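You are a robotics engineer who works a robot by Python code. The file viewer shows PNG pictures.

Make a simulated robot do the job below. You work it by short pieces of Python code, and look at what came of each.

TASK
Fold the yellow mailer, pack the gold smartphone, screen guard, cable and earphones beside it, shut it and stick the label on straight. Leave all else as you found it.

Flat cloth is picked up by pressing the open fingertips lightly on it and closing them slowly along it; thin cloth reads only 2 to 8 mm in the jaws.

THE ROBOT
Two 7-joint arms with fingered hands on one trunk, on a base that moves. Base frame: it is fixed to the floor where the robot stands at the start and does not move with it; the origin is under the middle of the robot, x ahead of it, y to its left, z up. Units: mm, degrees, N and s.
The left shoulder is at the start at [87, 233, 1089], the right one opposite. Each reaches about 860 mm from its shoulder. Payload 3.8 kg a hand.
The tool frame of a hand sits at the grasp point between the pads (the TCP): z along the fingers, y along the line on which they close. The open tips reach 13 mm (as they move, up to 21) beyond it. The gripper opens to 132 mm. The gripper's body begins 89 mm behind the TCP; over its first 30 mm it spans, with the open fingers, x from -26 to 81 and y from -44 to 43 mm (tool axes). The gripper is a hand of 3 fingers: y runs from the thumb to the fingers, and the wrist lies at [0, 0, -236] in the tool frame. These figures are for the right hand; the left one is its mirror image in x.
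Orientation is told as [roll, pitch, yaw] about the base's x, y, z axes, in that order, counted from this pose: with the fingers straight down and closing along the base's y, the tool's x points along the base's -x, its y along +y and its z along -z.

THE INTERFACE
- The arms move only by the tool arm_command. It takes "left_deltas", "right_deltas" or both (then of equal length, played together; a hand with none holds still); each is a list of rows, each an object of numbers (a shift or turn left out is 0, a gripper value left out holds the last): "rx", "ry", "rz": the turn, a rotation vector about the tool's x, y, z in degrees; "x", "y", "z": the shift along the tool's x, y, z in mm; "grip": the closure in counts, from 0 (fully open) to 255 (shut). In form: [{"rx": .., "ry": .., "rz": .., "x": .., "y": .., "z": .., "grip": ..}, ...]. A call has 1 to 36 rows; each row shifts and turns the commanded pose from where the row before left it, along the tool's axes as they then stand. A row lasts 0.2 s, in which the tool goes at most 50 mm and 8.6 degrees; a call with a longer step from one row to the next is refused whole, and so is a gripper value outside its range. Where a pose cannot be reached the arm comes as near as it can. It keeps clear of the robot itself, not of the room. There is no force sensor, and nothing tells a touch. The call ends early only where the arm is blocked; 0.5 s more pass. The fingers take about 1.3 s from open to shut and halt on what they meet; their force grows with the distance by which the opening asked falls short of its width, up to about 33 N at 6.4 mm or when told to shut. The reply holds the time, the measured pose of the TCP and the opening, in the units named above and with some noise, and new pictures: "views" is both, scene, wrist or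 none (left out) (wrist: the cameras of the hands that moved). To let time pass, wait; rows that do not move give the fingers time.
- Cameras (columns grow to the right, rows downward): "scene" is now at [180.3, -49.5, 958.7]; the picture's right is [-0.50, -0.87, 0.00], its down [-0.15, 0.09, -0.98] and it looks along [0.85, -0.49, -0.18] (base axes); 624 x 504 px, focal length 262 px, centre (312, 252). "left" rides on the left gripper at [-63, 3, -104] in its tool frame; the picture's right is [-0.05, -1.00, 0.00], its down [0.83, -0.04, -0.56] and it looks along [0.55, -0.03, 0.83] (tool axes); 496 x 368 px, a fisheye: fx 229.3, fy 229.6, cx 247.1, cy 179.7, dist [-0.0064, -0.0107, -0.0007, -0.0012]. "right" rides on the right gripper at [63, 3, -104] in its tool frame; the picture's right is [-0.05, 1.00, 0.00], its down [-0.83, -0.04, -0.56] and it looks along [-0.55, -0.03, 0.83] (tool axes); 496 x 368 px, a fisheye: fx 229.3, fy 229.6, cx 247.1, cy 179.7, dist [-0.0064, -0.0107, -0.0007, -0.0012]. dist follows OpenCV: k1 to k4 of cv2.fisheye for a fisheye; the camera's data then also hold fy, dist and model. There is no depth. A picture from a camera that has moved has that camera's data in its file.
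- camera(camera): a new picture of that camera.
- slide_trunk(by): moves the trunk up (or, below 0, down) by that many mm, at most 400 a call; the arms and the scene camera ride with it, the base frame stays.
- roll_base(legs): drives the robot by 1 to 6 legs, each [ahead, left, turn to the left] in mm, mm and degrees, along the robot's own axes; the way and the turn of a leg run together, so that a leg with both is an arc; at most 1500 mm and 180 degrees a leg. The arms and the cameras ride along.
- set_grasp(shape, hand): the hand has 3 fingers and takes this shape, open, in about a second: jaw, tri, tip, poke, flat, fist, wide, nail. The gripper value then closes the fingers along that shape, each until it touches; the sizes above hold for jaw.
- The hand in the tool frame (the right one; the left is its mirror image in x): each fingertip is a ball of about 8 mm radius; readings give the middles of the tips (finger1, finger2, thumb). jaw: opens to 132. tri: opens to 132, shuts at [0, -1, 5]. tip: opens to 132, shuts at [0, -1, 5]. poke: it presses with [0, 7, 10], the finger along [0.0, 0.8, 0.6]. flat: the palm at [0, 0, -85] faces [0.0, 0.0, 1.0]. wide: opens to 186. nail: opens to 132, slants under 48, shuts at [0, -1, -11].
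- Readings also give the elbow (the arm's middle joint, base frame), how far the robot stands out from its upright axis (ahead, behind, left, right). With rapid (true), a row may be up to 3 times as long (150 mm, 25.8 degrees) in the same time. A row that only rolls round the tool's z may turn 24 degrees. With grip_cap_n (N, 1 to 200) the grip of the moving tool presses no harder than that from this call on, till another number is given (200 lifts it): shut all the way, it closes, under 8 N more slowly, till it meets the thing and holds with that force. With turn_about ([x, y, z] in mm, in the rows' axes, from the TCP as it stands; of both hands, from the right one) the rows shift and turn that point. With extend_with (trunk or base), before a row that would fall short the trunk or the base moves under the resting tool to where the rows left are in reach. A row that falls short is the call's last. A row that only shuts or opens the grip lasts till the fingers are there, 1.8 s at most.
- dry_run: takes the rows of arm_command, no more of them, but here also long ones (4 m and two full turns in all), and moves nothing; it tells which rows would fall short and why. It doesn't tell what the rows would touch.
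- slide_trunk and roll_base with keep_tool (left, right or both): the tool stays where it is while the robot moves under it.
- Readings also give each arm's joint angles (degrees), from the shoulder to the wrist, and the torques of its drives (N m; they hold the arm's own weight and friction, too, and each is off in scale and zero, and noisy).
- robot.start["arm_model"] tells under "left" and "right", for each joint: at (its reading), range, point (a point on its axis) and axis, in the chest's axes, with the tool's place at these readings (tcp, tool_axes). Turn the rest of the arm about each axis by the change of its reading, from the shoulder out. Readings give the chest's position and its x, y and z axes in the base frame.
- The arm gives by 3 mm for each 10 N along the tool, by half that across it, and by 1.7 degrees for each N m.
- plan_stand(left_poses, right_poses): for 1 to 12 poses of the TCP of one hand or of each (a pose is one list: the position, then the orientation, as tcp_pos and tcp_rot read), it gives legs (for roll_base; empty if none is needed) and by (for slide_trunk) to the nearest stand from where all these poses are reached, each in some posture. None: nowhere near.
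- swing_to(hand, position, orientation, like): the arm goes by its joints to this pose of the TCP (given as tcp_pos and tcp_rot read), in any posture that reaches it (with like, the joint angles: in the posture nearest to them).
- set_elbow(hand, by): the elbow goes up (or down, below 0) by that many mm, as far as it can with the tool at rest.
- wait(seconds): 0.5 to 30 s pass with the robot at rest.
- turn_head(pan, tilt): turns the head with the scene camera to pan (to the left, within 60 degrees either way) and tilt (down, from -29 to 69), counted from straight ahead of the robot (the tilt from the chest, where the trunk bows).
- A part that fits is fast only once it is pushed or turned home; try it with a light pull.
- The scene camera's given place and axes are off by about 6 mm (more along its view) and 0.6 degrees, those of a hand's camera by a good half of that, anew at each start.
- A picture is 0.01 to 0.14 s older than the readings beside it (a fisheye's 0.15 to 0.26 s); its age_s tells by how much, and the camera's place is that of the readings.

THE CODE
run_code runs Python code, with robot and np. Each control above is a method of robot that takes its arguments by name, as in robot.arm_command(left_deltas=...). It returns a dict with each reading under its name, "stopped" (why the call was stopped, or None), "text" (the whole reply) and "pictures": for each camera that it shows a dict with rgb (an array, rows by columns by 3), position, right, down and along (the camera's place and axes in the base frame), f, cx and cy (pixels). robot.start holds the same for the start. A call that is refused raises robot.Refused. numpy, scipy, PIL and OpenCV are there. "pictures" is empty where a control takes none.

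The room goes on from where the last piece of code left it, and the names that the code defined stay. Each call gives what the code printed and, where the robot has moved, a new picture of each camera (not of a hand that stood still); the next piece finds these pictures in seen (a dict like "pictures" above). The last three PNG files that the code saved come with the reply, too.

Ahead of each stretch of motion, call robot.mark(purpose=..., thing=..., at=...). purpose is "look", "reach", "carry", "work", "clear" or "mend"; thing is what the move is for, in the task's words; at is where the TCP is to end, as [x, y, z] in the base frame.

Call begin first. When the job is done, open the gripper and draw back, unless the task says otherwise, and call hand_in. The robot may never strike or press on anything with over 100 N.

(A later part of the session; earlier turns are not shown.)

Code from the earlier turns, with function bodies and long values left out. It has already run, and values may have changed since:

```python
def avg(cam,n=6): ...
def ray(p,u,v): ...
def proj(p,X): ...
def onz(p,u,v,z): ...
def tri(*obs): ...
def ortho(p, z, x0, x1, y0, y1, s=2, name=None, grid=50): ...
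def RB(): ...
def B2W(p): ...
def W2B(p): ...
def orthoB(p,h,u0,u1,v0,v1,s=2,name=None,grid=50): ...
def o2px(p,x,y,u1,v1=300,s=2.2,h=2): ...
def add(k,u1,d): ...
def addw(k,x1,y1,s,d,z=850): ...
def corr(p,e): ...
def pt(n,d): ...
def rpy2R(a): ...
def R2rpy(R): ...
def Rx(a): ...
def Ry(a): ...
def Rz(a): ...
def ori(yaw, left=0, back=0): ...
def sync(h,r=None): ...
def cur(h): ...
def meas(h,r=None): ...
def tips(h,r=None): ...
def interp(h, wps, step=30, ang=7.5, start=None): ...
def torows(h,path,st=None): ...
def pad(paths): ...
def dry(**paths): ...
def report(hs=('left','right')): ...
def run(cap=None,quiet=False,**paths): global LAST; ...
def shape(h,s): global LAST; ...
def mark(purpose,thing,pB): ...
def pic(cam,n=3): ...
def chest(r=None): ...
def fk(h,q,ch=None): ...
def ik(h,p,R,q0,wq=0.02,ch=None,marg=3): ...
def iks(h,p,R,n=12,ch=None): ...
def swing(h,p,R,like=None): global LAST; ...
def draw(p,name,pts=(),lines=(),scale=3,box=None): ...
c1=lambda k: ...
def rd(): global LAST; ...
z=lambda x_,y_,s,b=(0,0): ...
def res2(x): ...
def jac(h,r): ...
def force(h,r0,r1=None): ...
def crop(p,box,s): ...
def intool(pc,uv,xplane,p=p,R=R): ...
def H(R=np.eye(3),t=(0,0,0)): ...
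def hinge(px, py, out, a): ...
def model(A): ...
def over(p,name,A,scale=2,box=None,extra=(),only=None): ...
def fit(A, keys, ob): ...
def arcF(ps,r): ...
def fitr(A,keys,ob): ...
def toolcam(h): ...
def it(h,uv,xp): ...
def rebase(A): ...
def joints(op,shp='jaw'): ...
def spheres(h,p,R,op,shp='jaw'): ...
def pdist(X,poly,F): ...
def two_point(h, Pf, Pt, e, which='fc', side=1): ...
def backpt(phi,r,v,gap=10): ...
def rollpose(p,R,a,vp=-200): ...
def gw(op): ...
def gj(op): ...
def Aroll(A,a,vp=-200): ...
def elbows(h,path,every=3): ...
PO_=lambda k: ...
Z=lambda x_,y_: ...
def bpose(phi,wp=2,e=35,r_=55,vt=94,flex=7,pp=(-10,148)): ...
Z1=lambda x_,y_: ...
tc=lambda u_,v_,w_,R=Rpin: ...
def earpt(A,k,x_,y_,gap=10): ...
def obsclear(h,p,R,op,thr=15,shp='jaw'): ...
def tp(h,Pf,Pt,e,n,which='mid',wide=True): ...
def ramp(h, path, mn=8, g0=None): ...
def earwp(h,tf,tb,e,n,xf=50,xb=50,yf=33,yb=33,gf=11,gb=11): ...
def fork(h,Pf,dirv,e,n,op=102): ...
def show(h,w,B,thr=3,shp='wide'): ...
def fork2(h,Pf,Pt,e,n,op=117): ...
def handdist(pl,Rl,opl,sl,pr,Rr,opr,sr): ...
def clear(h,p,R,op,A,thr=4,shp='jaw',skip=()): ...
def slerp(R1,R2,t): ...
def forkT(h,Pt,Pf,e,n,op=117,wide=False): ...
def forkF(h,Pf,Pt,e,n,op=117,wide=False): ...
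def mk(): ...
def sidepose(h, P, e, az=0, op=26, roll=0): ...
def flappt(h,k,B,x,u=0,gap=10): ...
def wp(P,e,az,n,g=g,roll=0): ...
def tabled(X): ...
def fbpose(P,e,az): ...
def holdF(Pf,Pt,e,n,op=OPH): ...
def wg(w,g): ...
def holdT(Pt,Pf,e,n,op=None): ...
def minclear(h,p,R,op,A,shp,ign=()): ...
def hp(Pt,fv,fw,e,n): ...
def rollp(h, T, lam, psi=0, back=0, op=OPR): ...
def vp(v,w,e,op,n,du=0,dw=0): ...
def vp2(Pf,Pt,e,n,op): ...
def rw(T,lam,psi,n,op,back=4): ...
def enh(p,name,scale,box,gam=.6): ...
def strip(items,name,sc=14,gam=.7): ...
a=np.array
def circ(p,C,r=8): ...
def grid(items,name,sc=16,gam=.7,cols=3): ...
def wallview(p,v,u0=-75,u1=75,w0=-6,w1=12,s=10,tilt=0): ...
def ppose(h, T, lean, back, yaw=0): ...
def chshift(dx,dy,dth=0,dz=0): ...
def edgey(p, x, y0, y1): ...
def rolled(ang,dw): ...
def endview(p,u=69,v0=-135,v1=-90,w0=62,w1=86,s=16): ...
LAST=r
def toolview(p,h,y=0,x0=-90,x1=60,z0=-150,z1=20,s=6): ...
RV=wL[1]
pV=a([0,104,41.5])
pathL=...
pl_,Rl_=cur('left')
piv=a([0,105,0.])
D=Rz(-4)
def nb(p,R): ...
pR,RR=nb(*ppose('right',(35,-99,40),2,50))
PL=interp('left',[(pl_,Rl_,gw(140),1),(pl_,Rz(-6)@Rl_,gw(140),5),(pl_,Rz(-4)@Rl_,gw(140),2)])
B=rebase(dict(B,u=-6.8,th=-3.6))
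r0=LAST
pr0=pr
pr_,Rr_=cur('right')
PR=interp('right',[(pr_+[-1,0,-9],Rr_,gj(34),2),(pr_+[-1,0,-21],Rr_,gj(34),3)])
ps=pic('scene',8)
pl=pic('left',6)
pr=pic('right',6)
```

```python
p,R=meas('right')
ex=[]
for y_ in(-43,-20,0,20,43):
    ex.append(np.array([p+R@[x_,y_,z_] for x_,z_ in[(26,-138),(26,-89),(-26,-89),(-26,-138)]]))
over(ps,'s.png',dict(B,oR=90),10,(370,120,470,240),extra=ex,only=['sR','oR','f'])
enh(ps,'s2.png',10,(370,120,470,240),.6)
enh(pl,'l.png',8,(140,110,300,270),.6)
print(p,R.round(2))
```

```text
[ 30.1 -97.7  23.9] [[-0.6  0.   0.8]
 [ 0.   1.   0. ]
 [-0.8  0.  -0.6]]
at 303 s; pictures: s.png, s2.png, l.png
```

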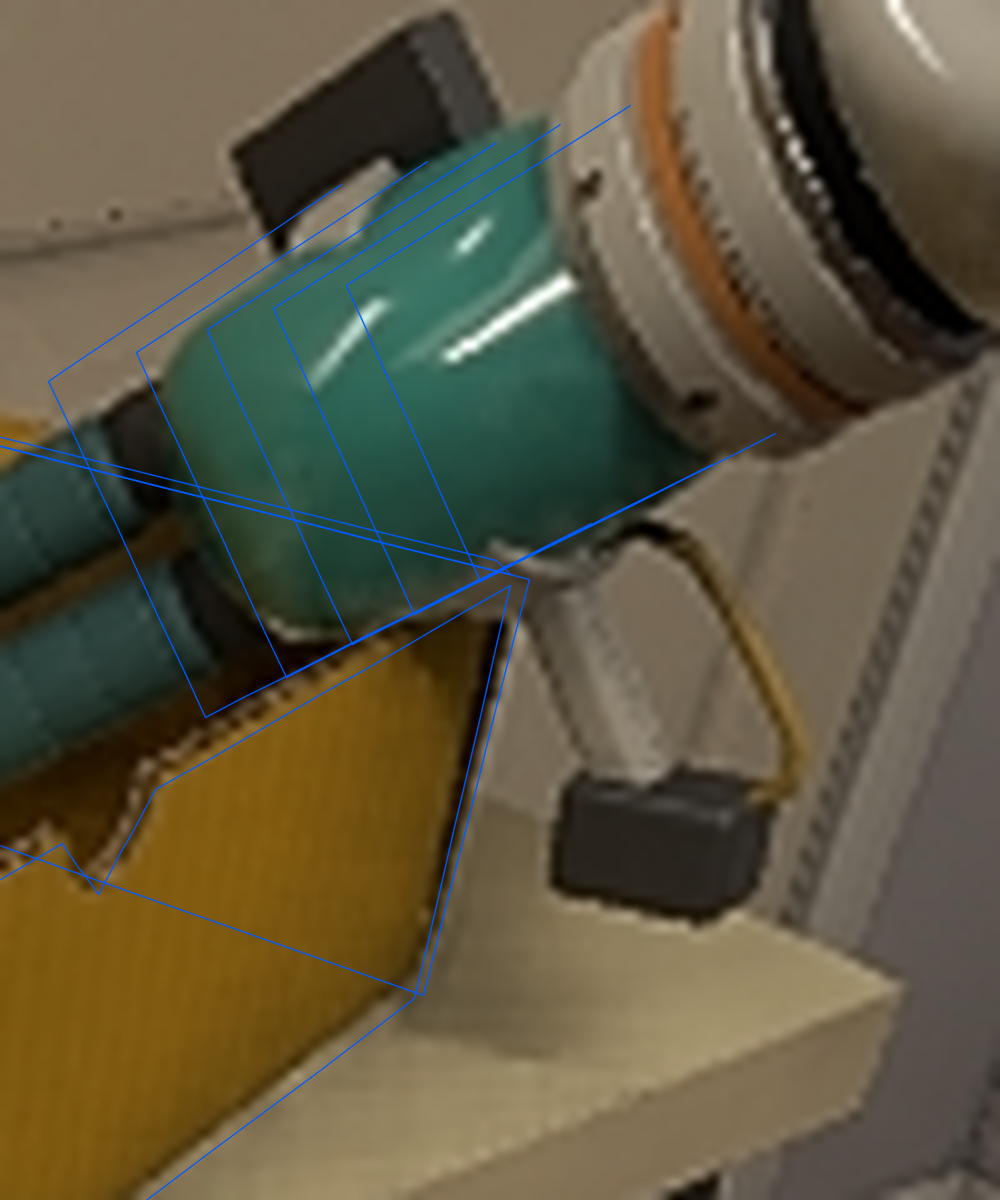

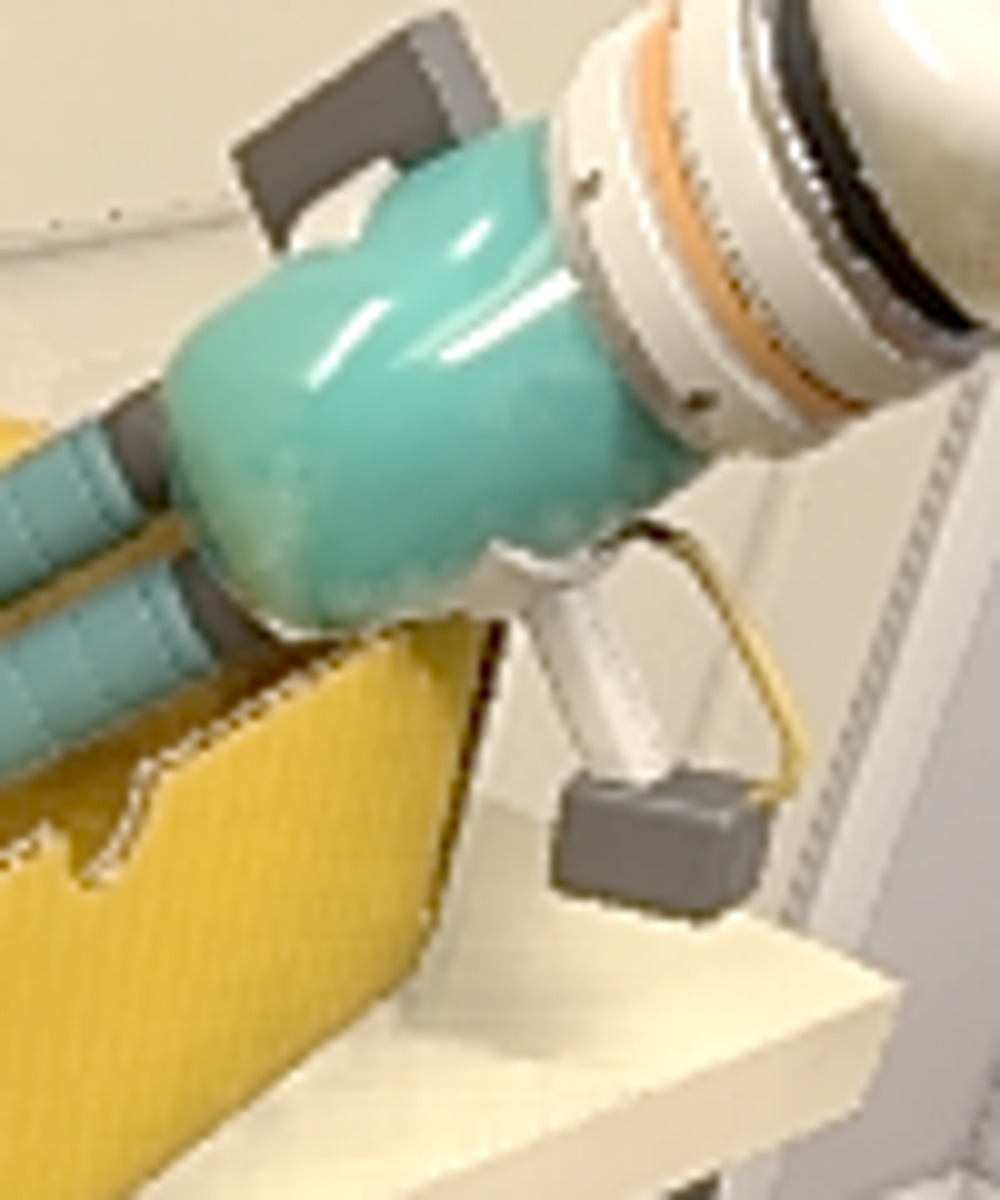

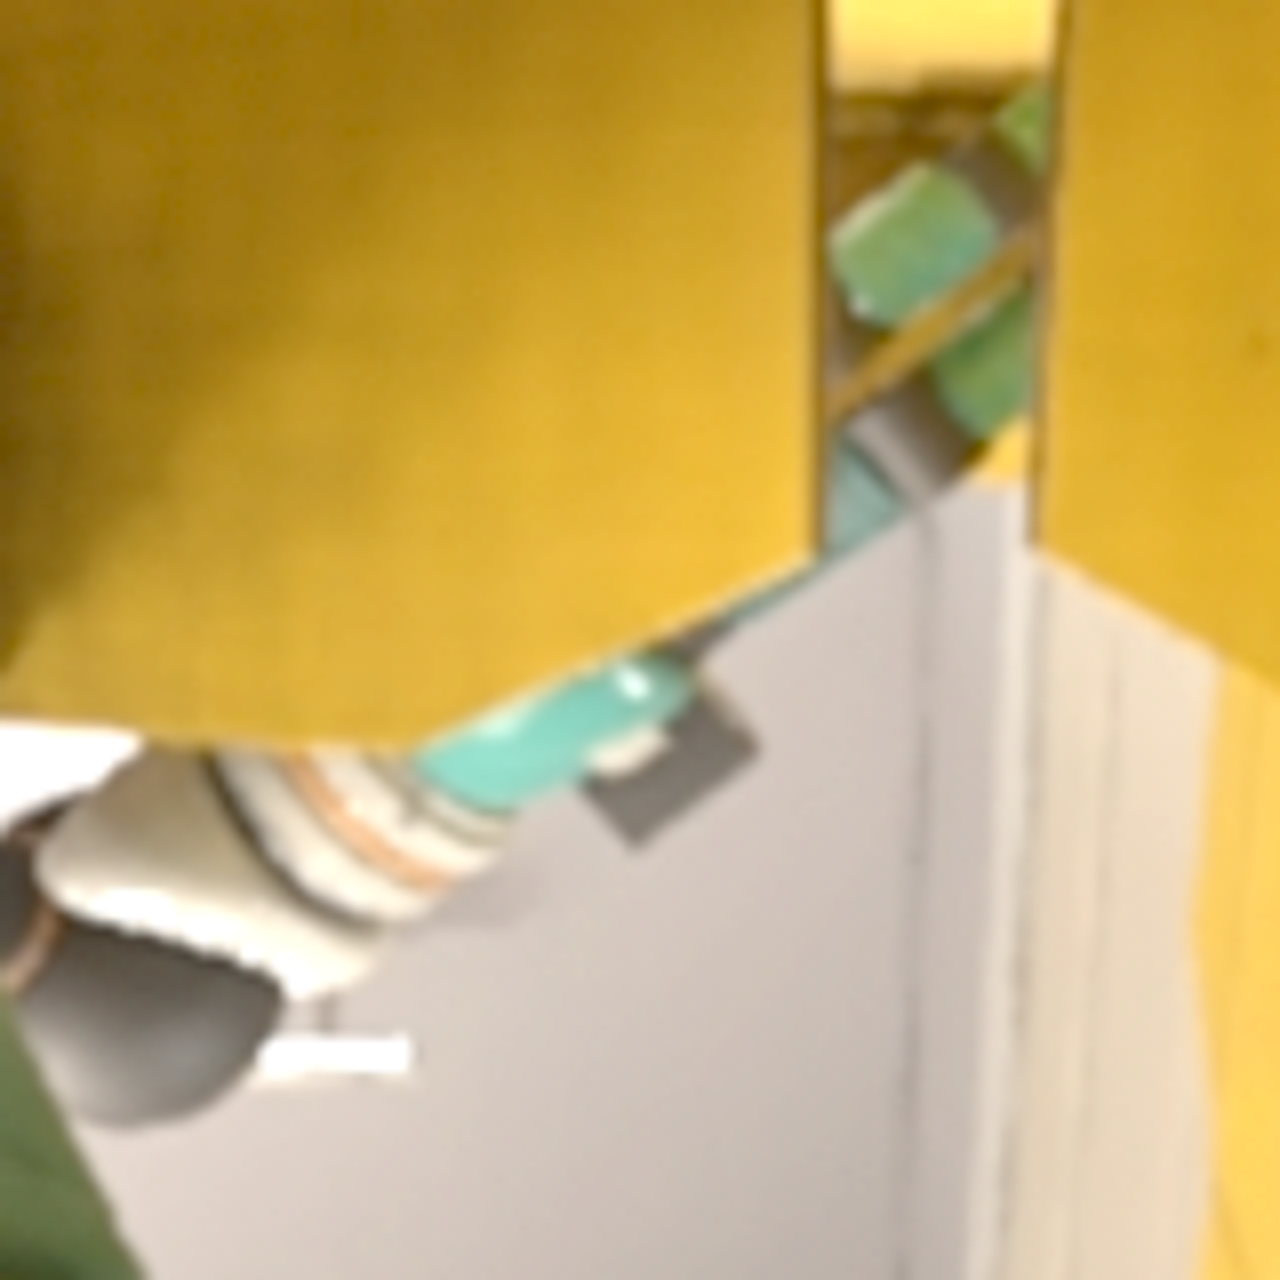

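```python
r1=LAST
def about(p,R,D,c): c=a(c,float);return D@(p-c)+c,D@R
pr_,Rr_=cur('right')
p1,R1=about(pr_,Rr_,Ry(-6),(-56,-105,72))
print(p1,R1[:,2])
PR=interp('right',[(p1+[0,0,-6],R1,gj(34),3),(p1+[0,0,-13],R1,gj(34),2)])
run(right=PR);report(['left']);print(force('right',r0).round(1),LAST['right_fingertips'])
p,R=meas('right');print('palm axis',p+R@[0,0,-112])
ps1=ps;ps=pic('scene',8);pl=pic('left',6);pr=pic('right',6)
grid([(ps1,(320,130,450,240)),(ps,(320,130,450,240))],'s.png',7,.6,2)
```

```text
[ 34.9 -99.4  30.5] [ 0.8  0.  -0.6]
right at [ 35.7 -98.3  24.4] err [0.7 1.1 6.9] rot [-0.1  1.8 -0.2] w 33.7 q [  40   73  -53  104 -142   24  134] 
   tips [[32.3, -71.7, 12.7], [46.8, -76.0, 31.5], [39.0, -125.3, 20.6]]
left at [ -0.5 104.5  46.5] err [-0.7 -0.9 -0.4] rot [ 0.1 -0.1  0.1] w 142.4 q [  57   34  -67  101 -131   23   99] 
   tips [[-79.0, 109.7, 33.5], [-80.3, 99.3, 55.3], [80.9, 102.9, 48.7]]
[ 7.5 -2.9  9.1] [[12.3, 26.2, 4.4], [-11.6, 22.6, 5.2], [0.3, -27.1, 4.5]]
palm axis [-55.2 -99.9  89.8]
at 304 s; pictures: scene, right, s.png
```

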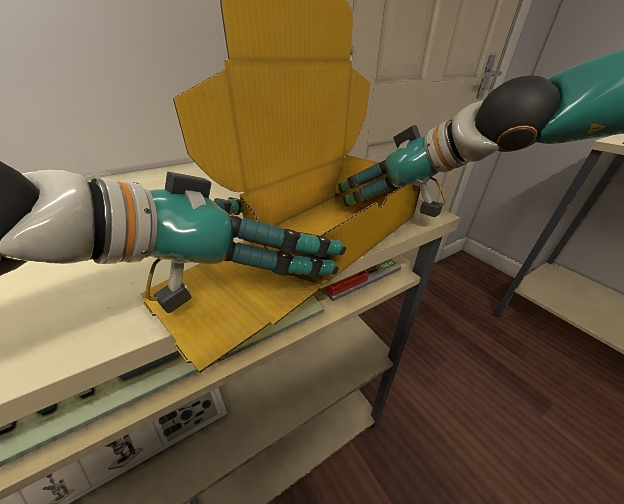

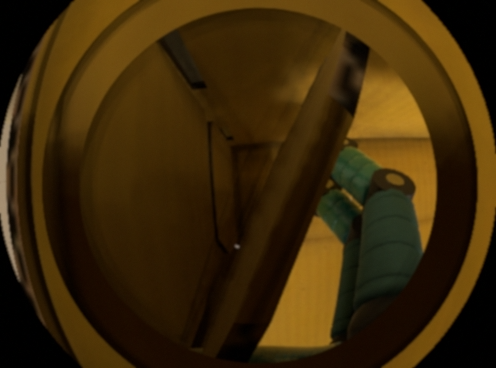

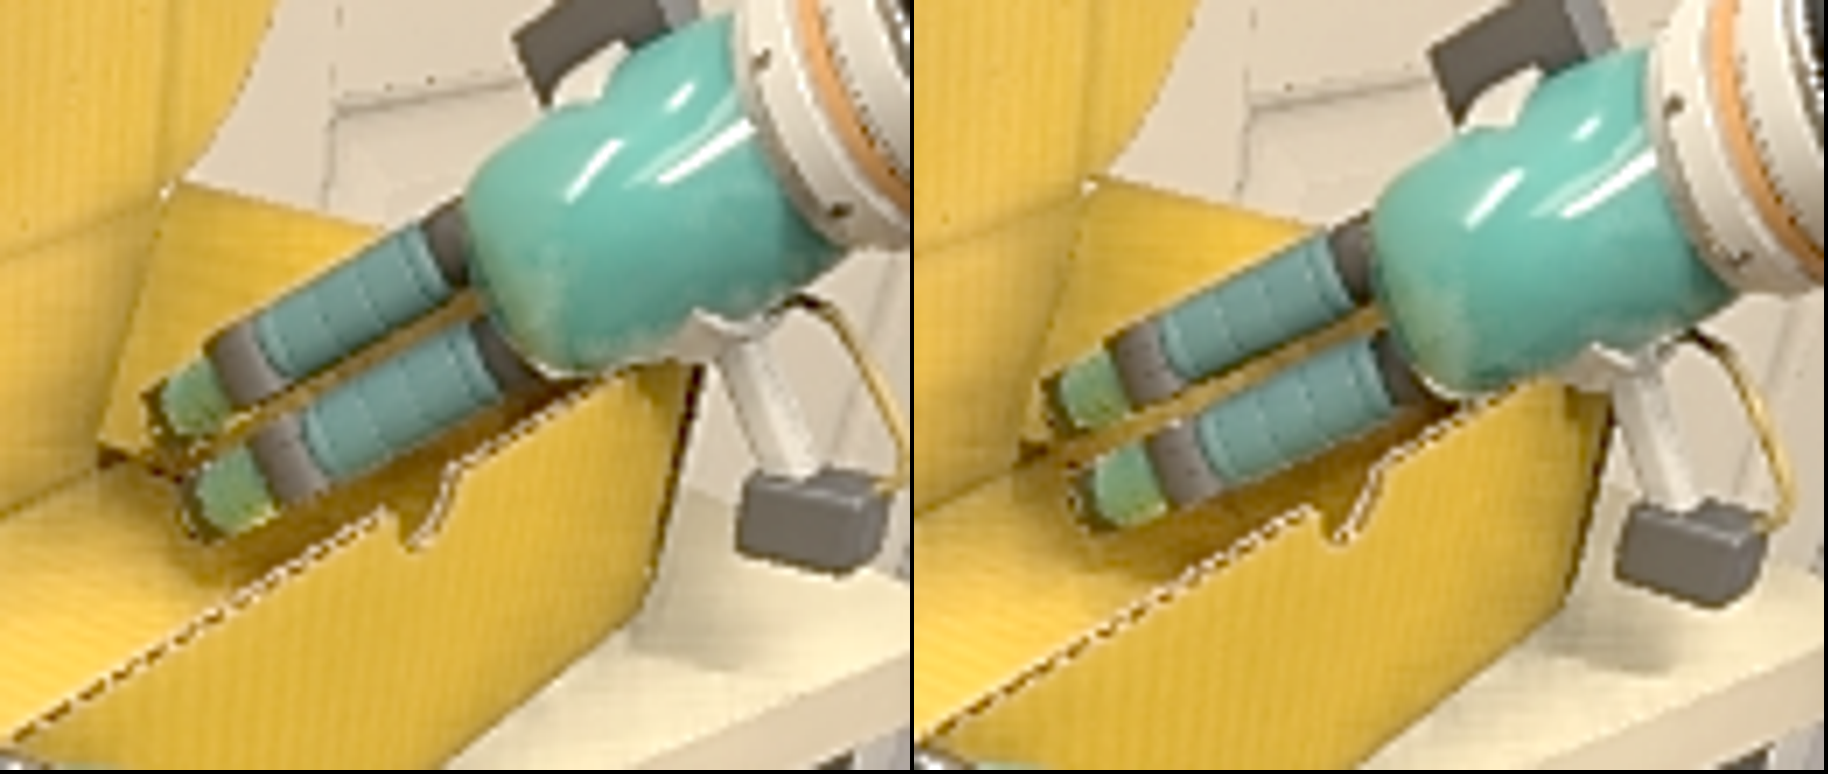

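```python
enh(pr,'r.png',3,(0,0,496,368),.5)
pe=dict(pr,rgb=((pr['rgb']/255.)**.55*255).clip(0,255))
over(pe,'r2.png',dict(B,oR=90),3,only=['sR','oR','iR','efR','ebR','slot2','slot3','base'])
print(W2B(pr['position']))
```

```text
[-86.8 -97.2  31.2]
at 304 s; pictures: r.png, r2.png
```

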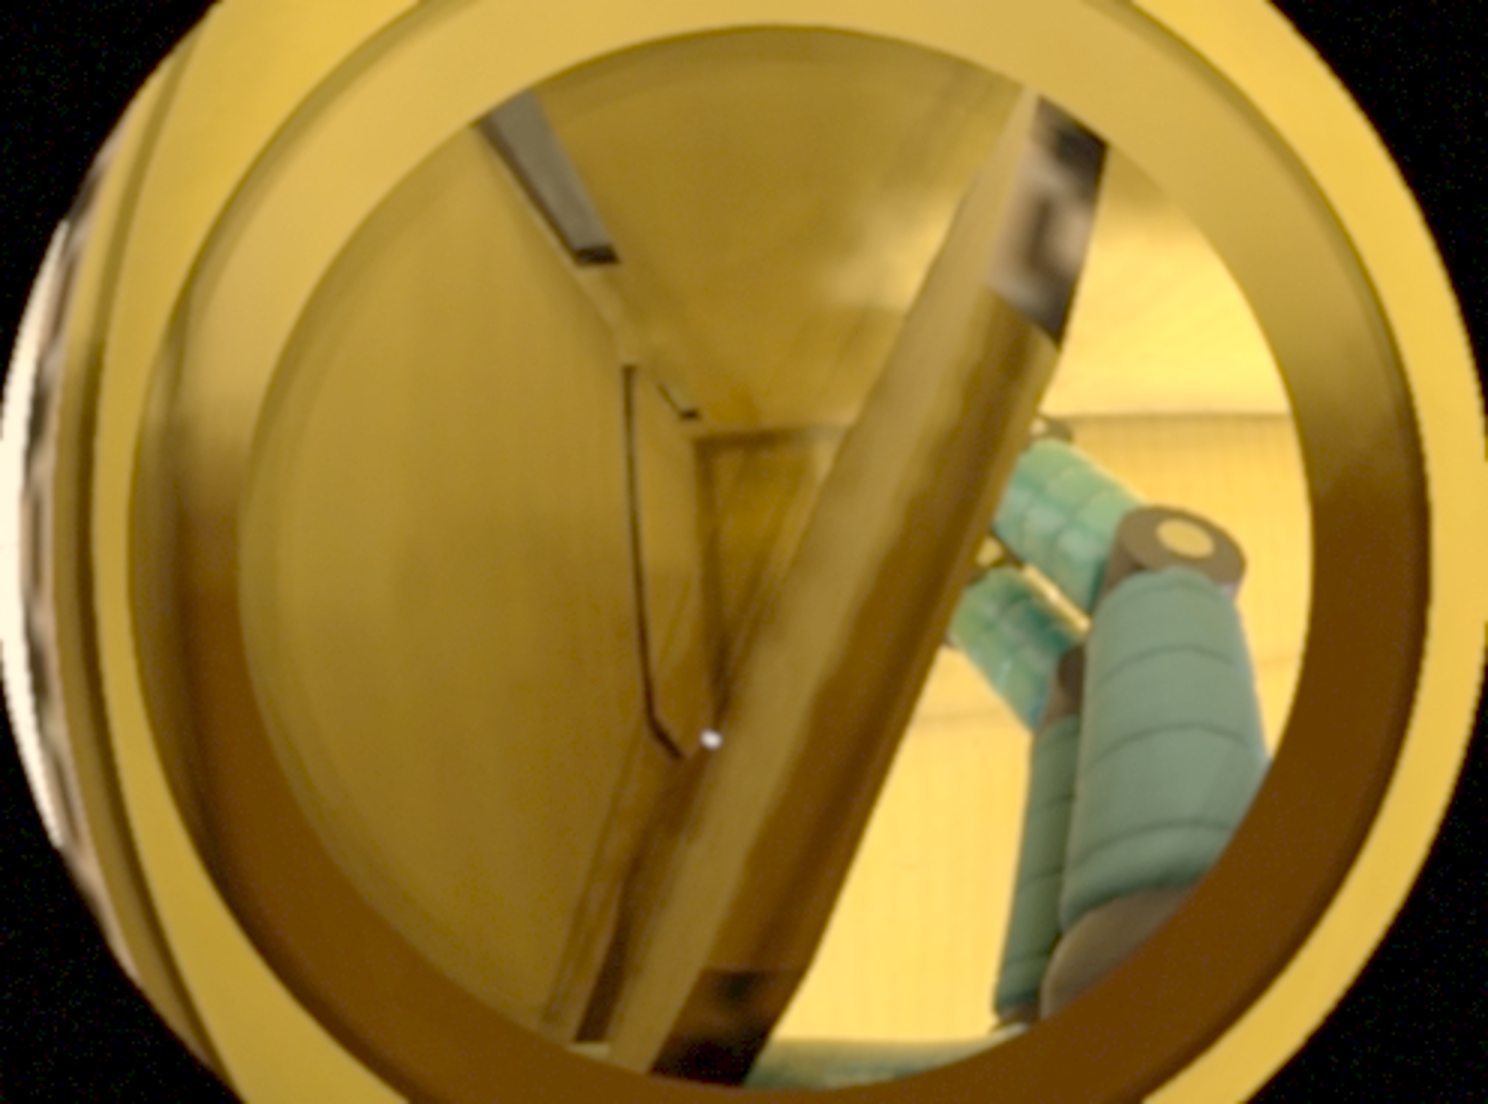

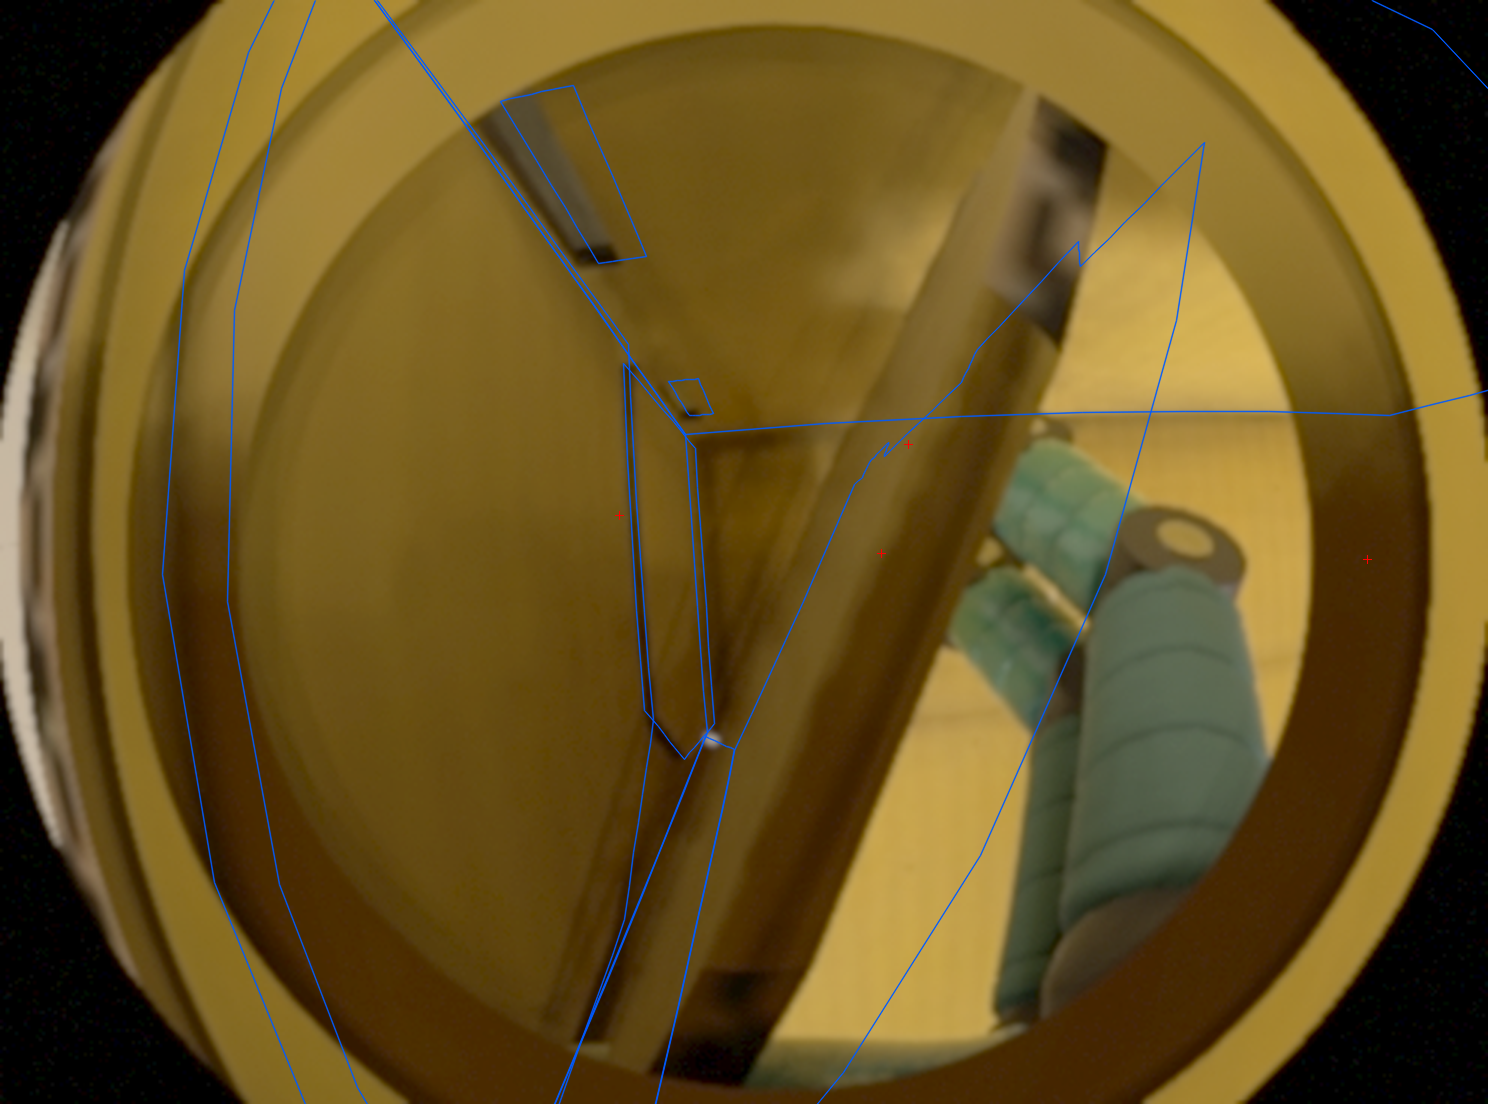

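```python
pr_,Rr_=cur('right');prA=pr
p1,R1=about(pr_,Rr_,Rz(-7),(-68,-100,72))
p1=p1+[0,-2.5,1];print(p1)
PR=[(pr_+(p1-pr_)*t,slerp(Rr_,R1,t),gj(g)) for t,g in((.25,27),(.5,20),(.75,13),(1,6),(1,0),(1,0))]
run(right=PR,cap=14);report(['left']);print(force('right',r0).round(1),LAST['right_fingertips'])
ps1=ps;ps=pic('scene',8);pr=pic('right',8)
enh(pr,'r.png',3,(0,0,496,368),.5)
grid([(ps1,(320,130,450,240)),(ps,(320,130,450,240))],'s.png',7,.6,2)
```

```text
[  34.2 -114.4   18.5]
right at [  33.  -111.3   24.6] err [-1.2  3.2  6.1] rot [-0.2  2.  -0.4] w 14.8 q [  33   68  -43  104 -147   33  137] 
   tips [[29.8, -101.4, 13.7], [44.6, -103.4, 31.9], [32.2, -124.5, 23.0]]
left at [ -0.7 104.4  46.9] err [-0.9 -1.   0. ] rot [-0.  -0.2 -0.1] w 140.8 q [  57   34  -67  100 -131   23   99] 
   tips [[-79.8, 108.9, 33.5], [-79.4, 99.0, 54.7], [79.7, 101.4, 48.2]]
[ 7.6 -0.4  5.9] [[11.7, 9.1, 2.9], [-11.8, 9.5, 4.3], [0.4, -13.3, 1.5]]
at 306 s; pictures: scene, right, r.png, s.png
```

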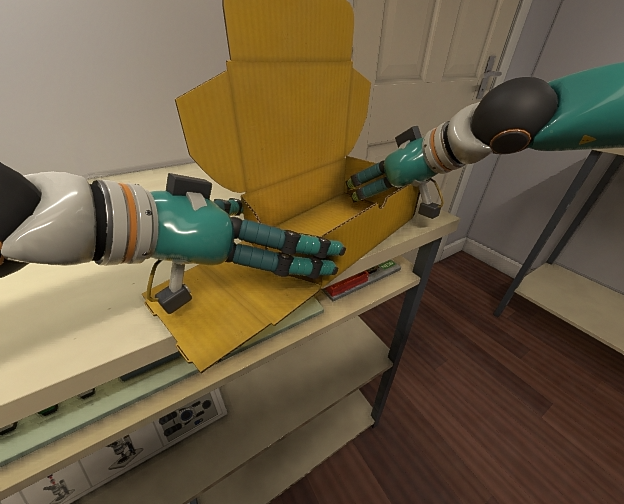

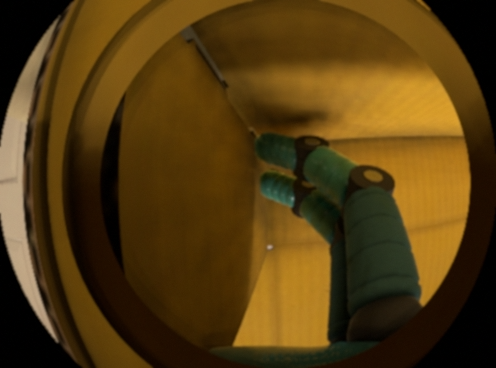

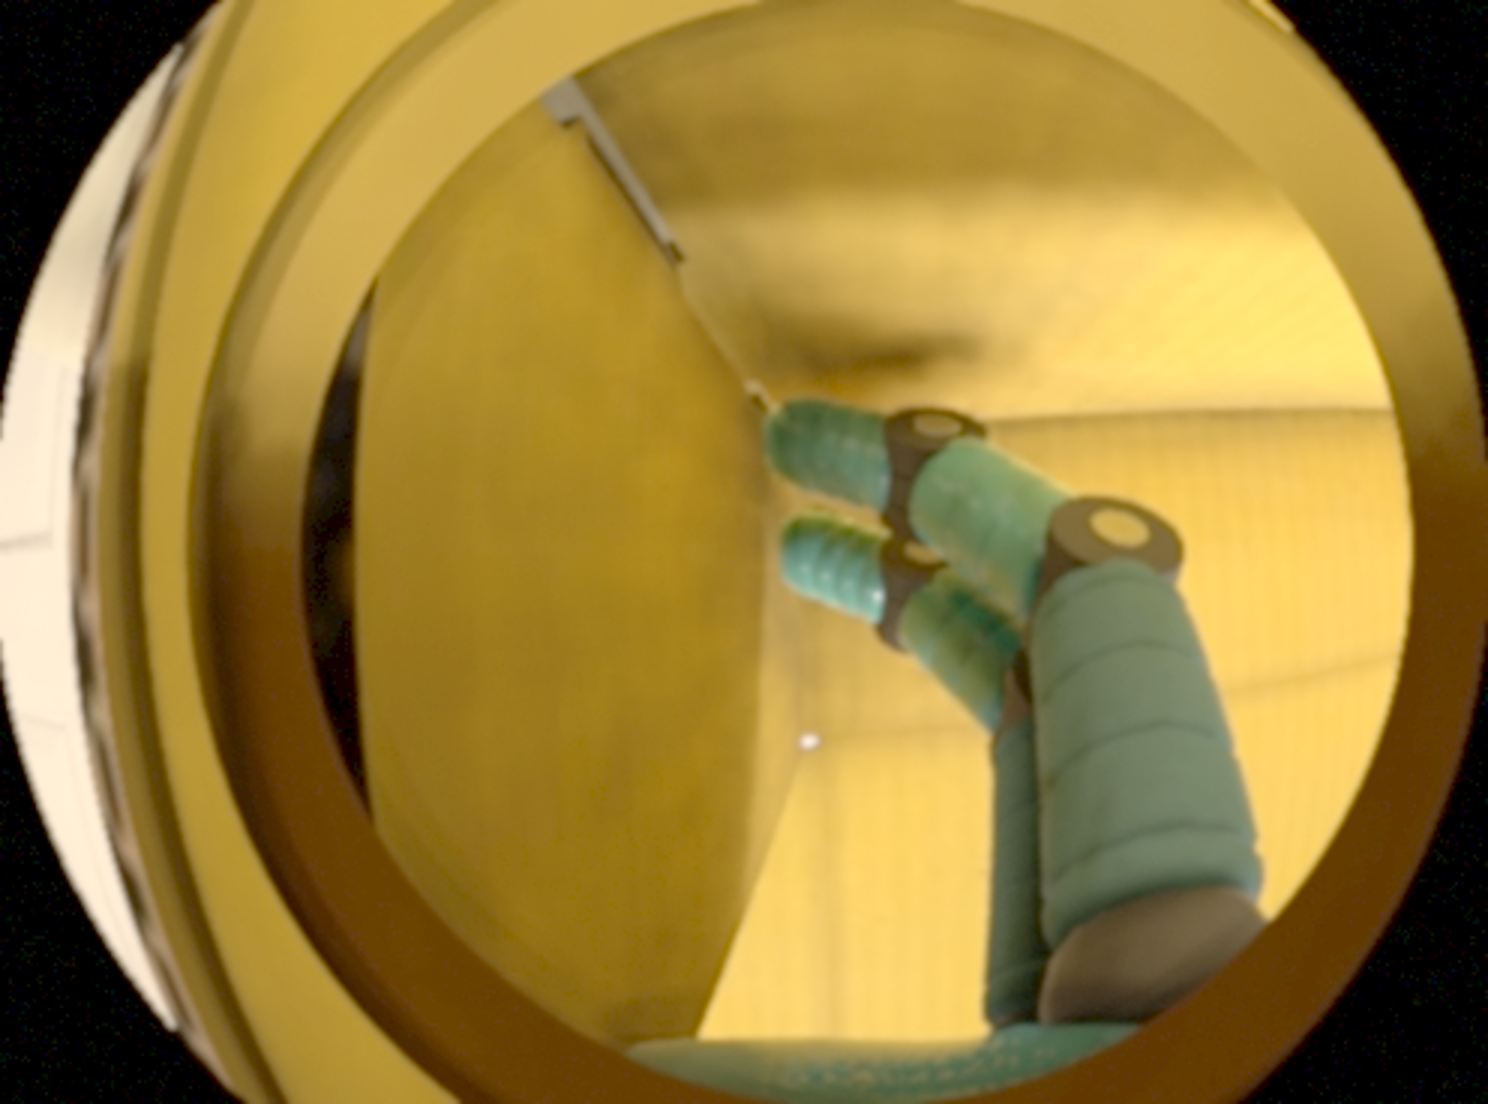

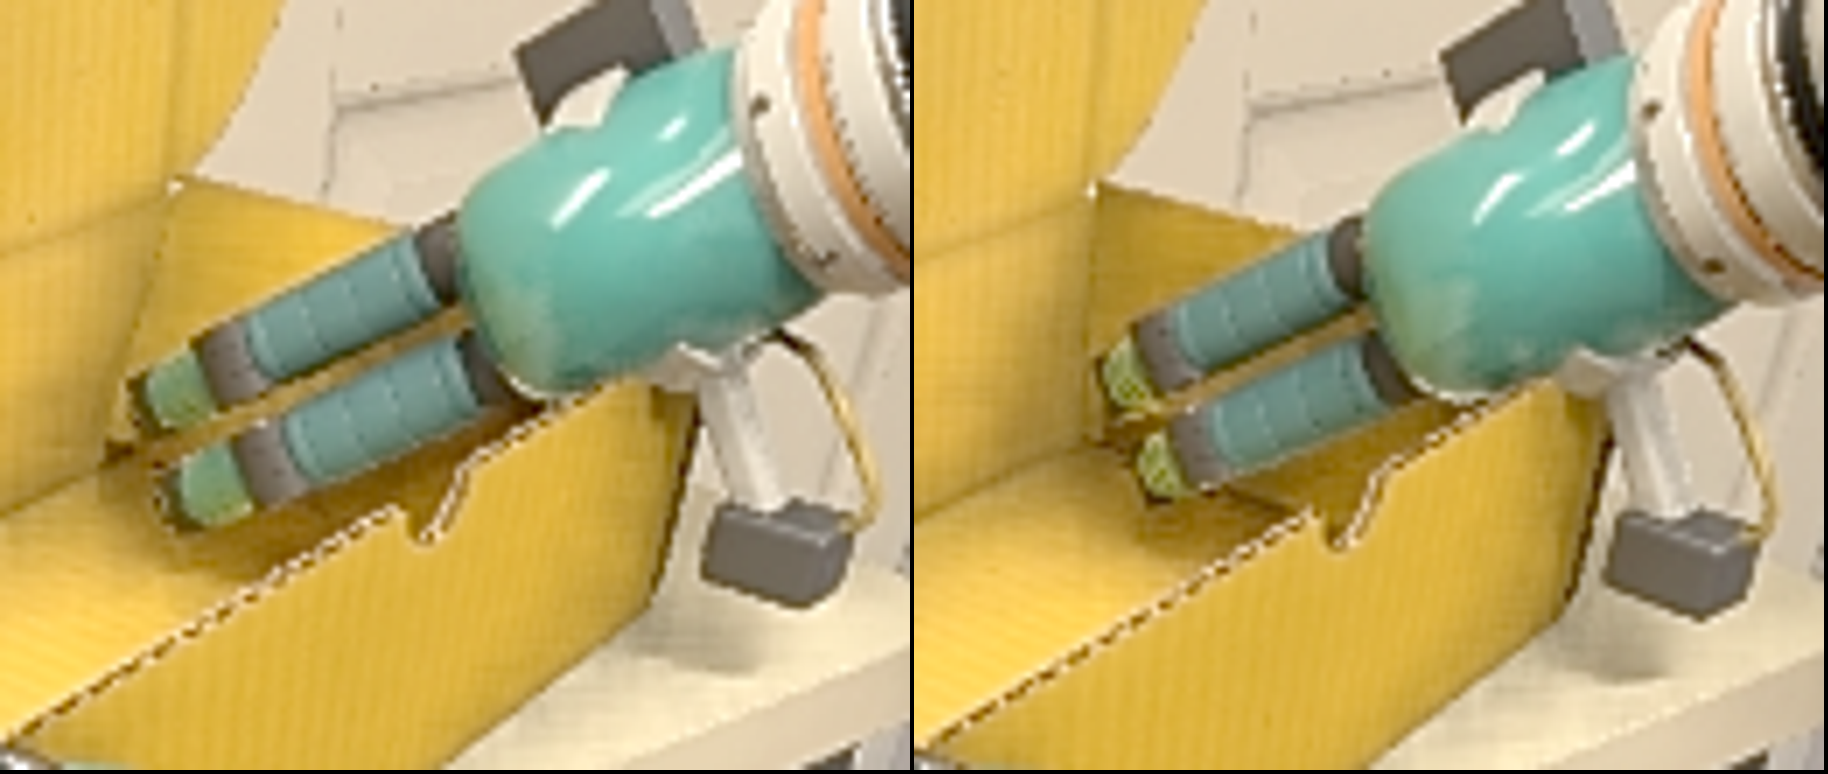

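```python
prB=pic('right',12)
enh(prB,'r.png',12,(170,15,280,145),.8)
enh(prA,'r2.png',12,(145,25,255,155),.8)
print(W2B(prB['position']),W2B(prA['position']))
```

```text
[-85.8 -94.4  31.5] [-86.8 -97.2  31.2]
at 306 s; pictures: r.png, r2.png
```

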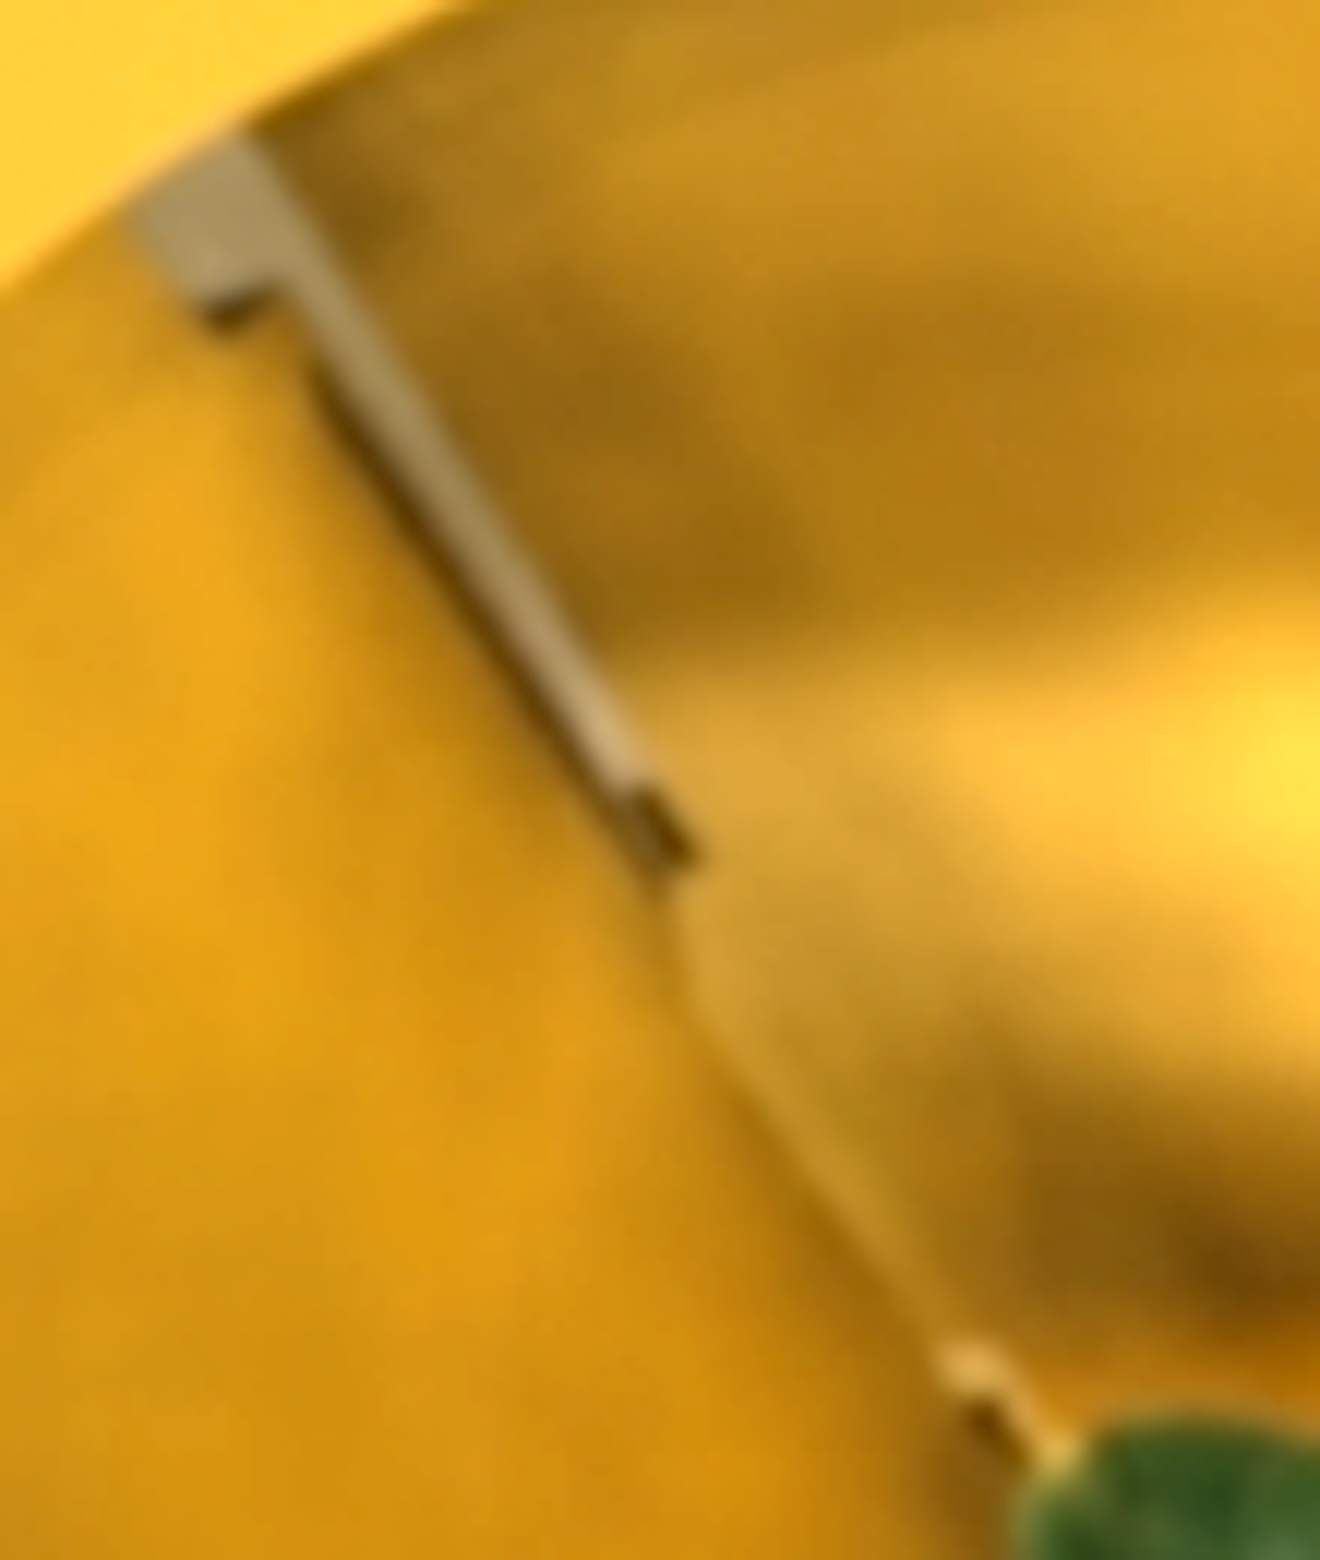

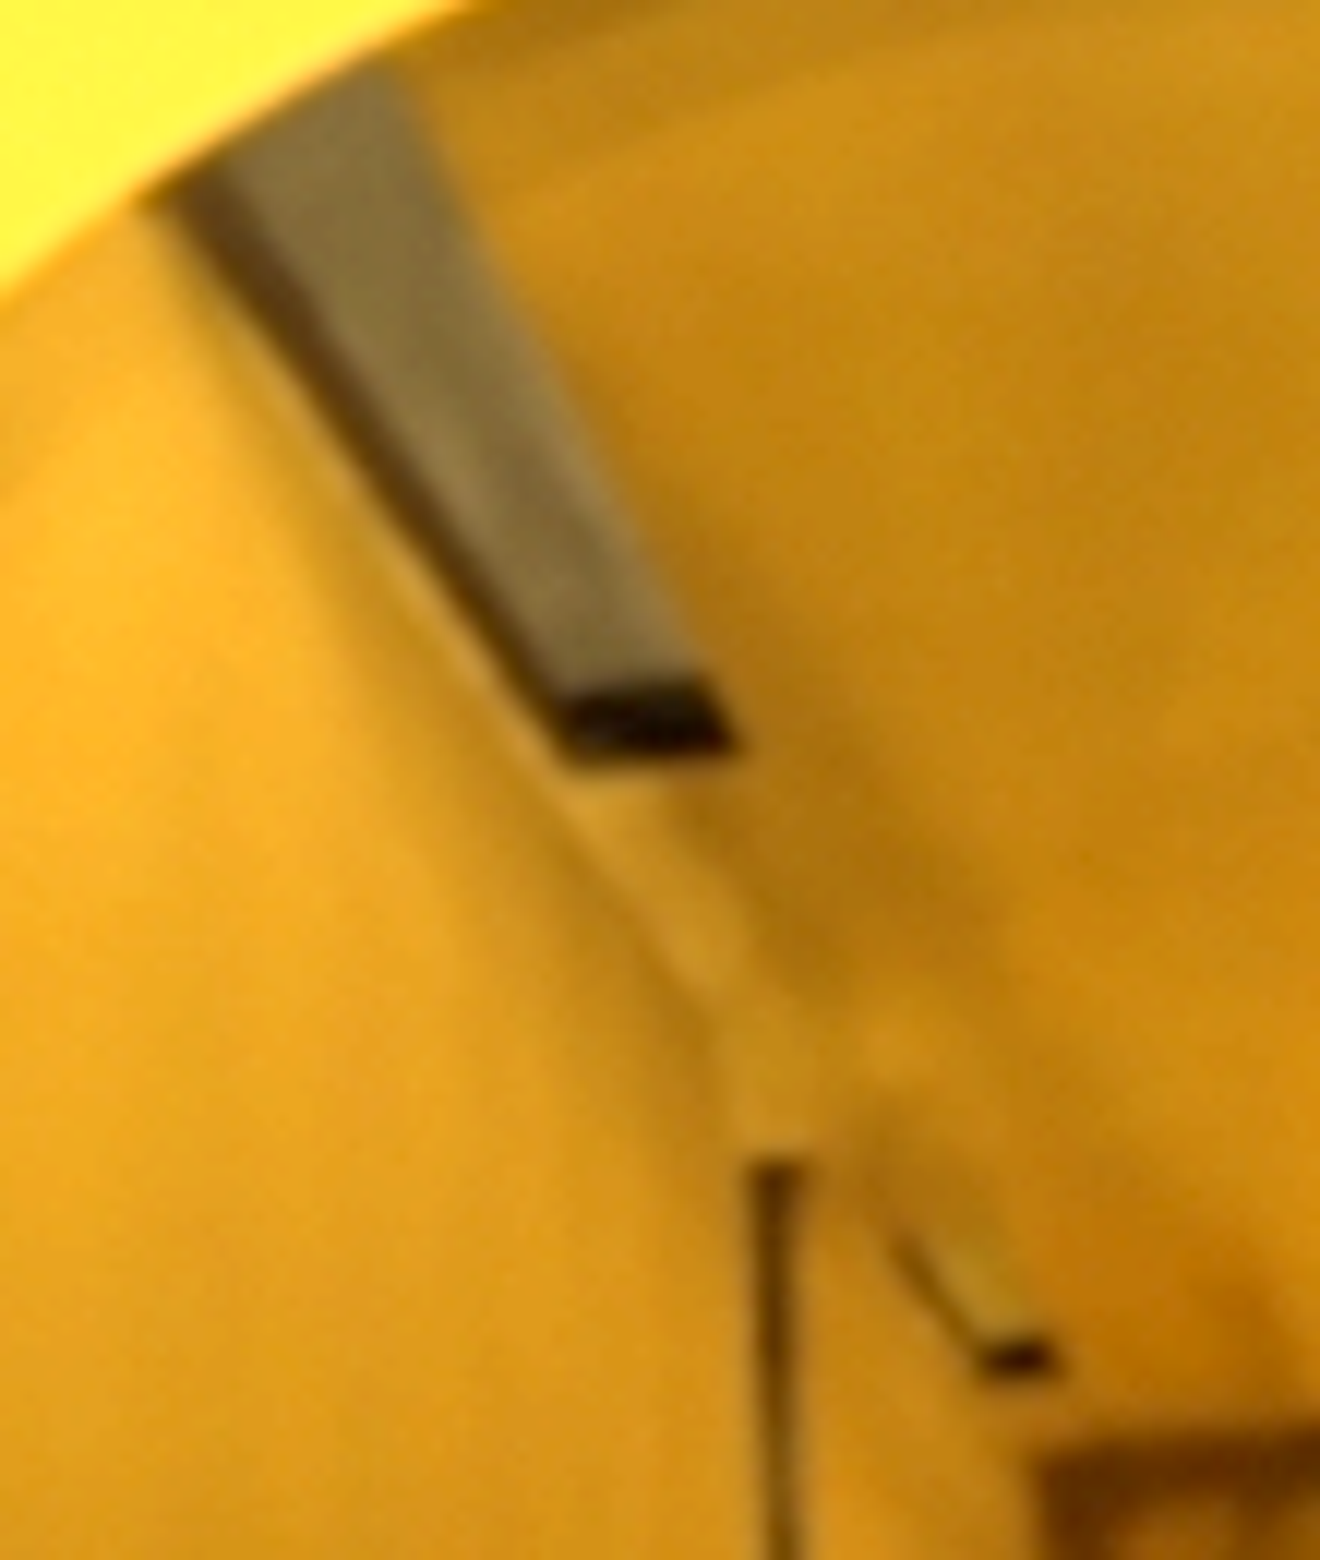

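```python
pr_,Rr_=cur('right')
PR=interp('right',[(pr_+[-2,1.5,-11],Rr_,255,3)])
run(right=PR);report(['left']);print(force('right',r0).round(1),LAST['right_fingertips'])
p,R=meas('right');print('palm axis',p+R@[0,0,-112])
ps1=ps;ps=pic('scene',8);prC=pic('right',12)
grid([(prB,(170,15,270,135)),(prC,(170,15,270,135))],'r.png',9,.8,2)
grid([(ps1,(320,130,450,240)),(ps,(320,130,450,240))],'s.png',7,.6,2)
```

```text
right at [  35.7 -111.6   22.9] err [ 3.5  1.4 15.4] rot [-0.2  2.5 -0.2] w 12.1 q [  33   68  -42  104 -146   33  135] 
   tips [[31.7, -102.5, 12.0], [47.3, -103.7, 30.1], [36.9, -124.6, 21.3]]
left at [ -0.3 103.9  46.7] err [-0.5 -1.5 -0.2] rot [-0.1  0.   0. ] w 143.5 q [  56   34  -67  100 -131   22   99] 
   tips [[-79.5, 108.2, 33.6], [-80.0, 99.3, 56.4], [79.8, 100.8, 47.3]]
[ 8.8 -4.1 22.5] [[12.0, 8.2, 2.5], [-11.8, 9.5, 4.3], [-0.7, -12.8, 3.1]]
palm axis [ -53.8 -101.6   89.5]
at 307 s; pictures: scene, r.png, s.png
```

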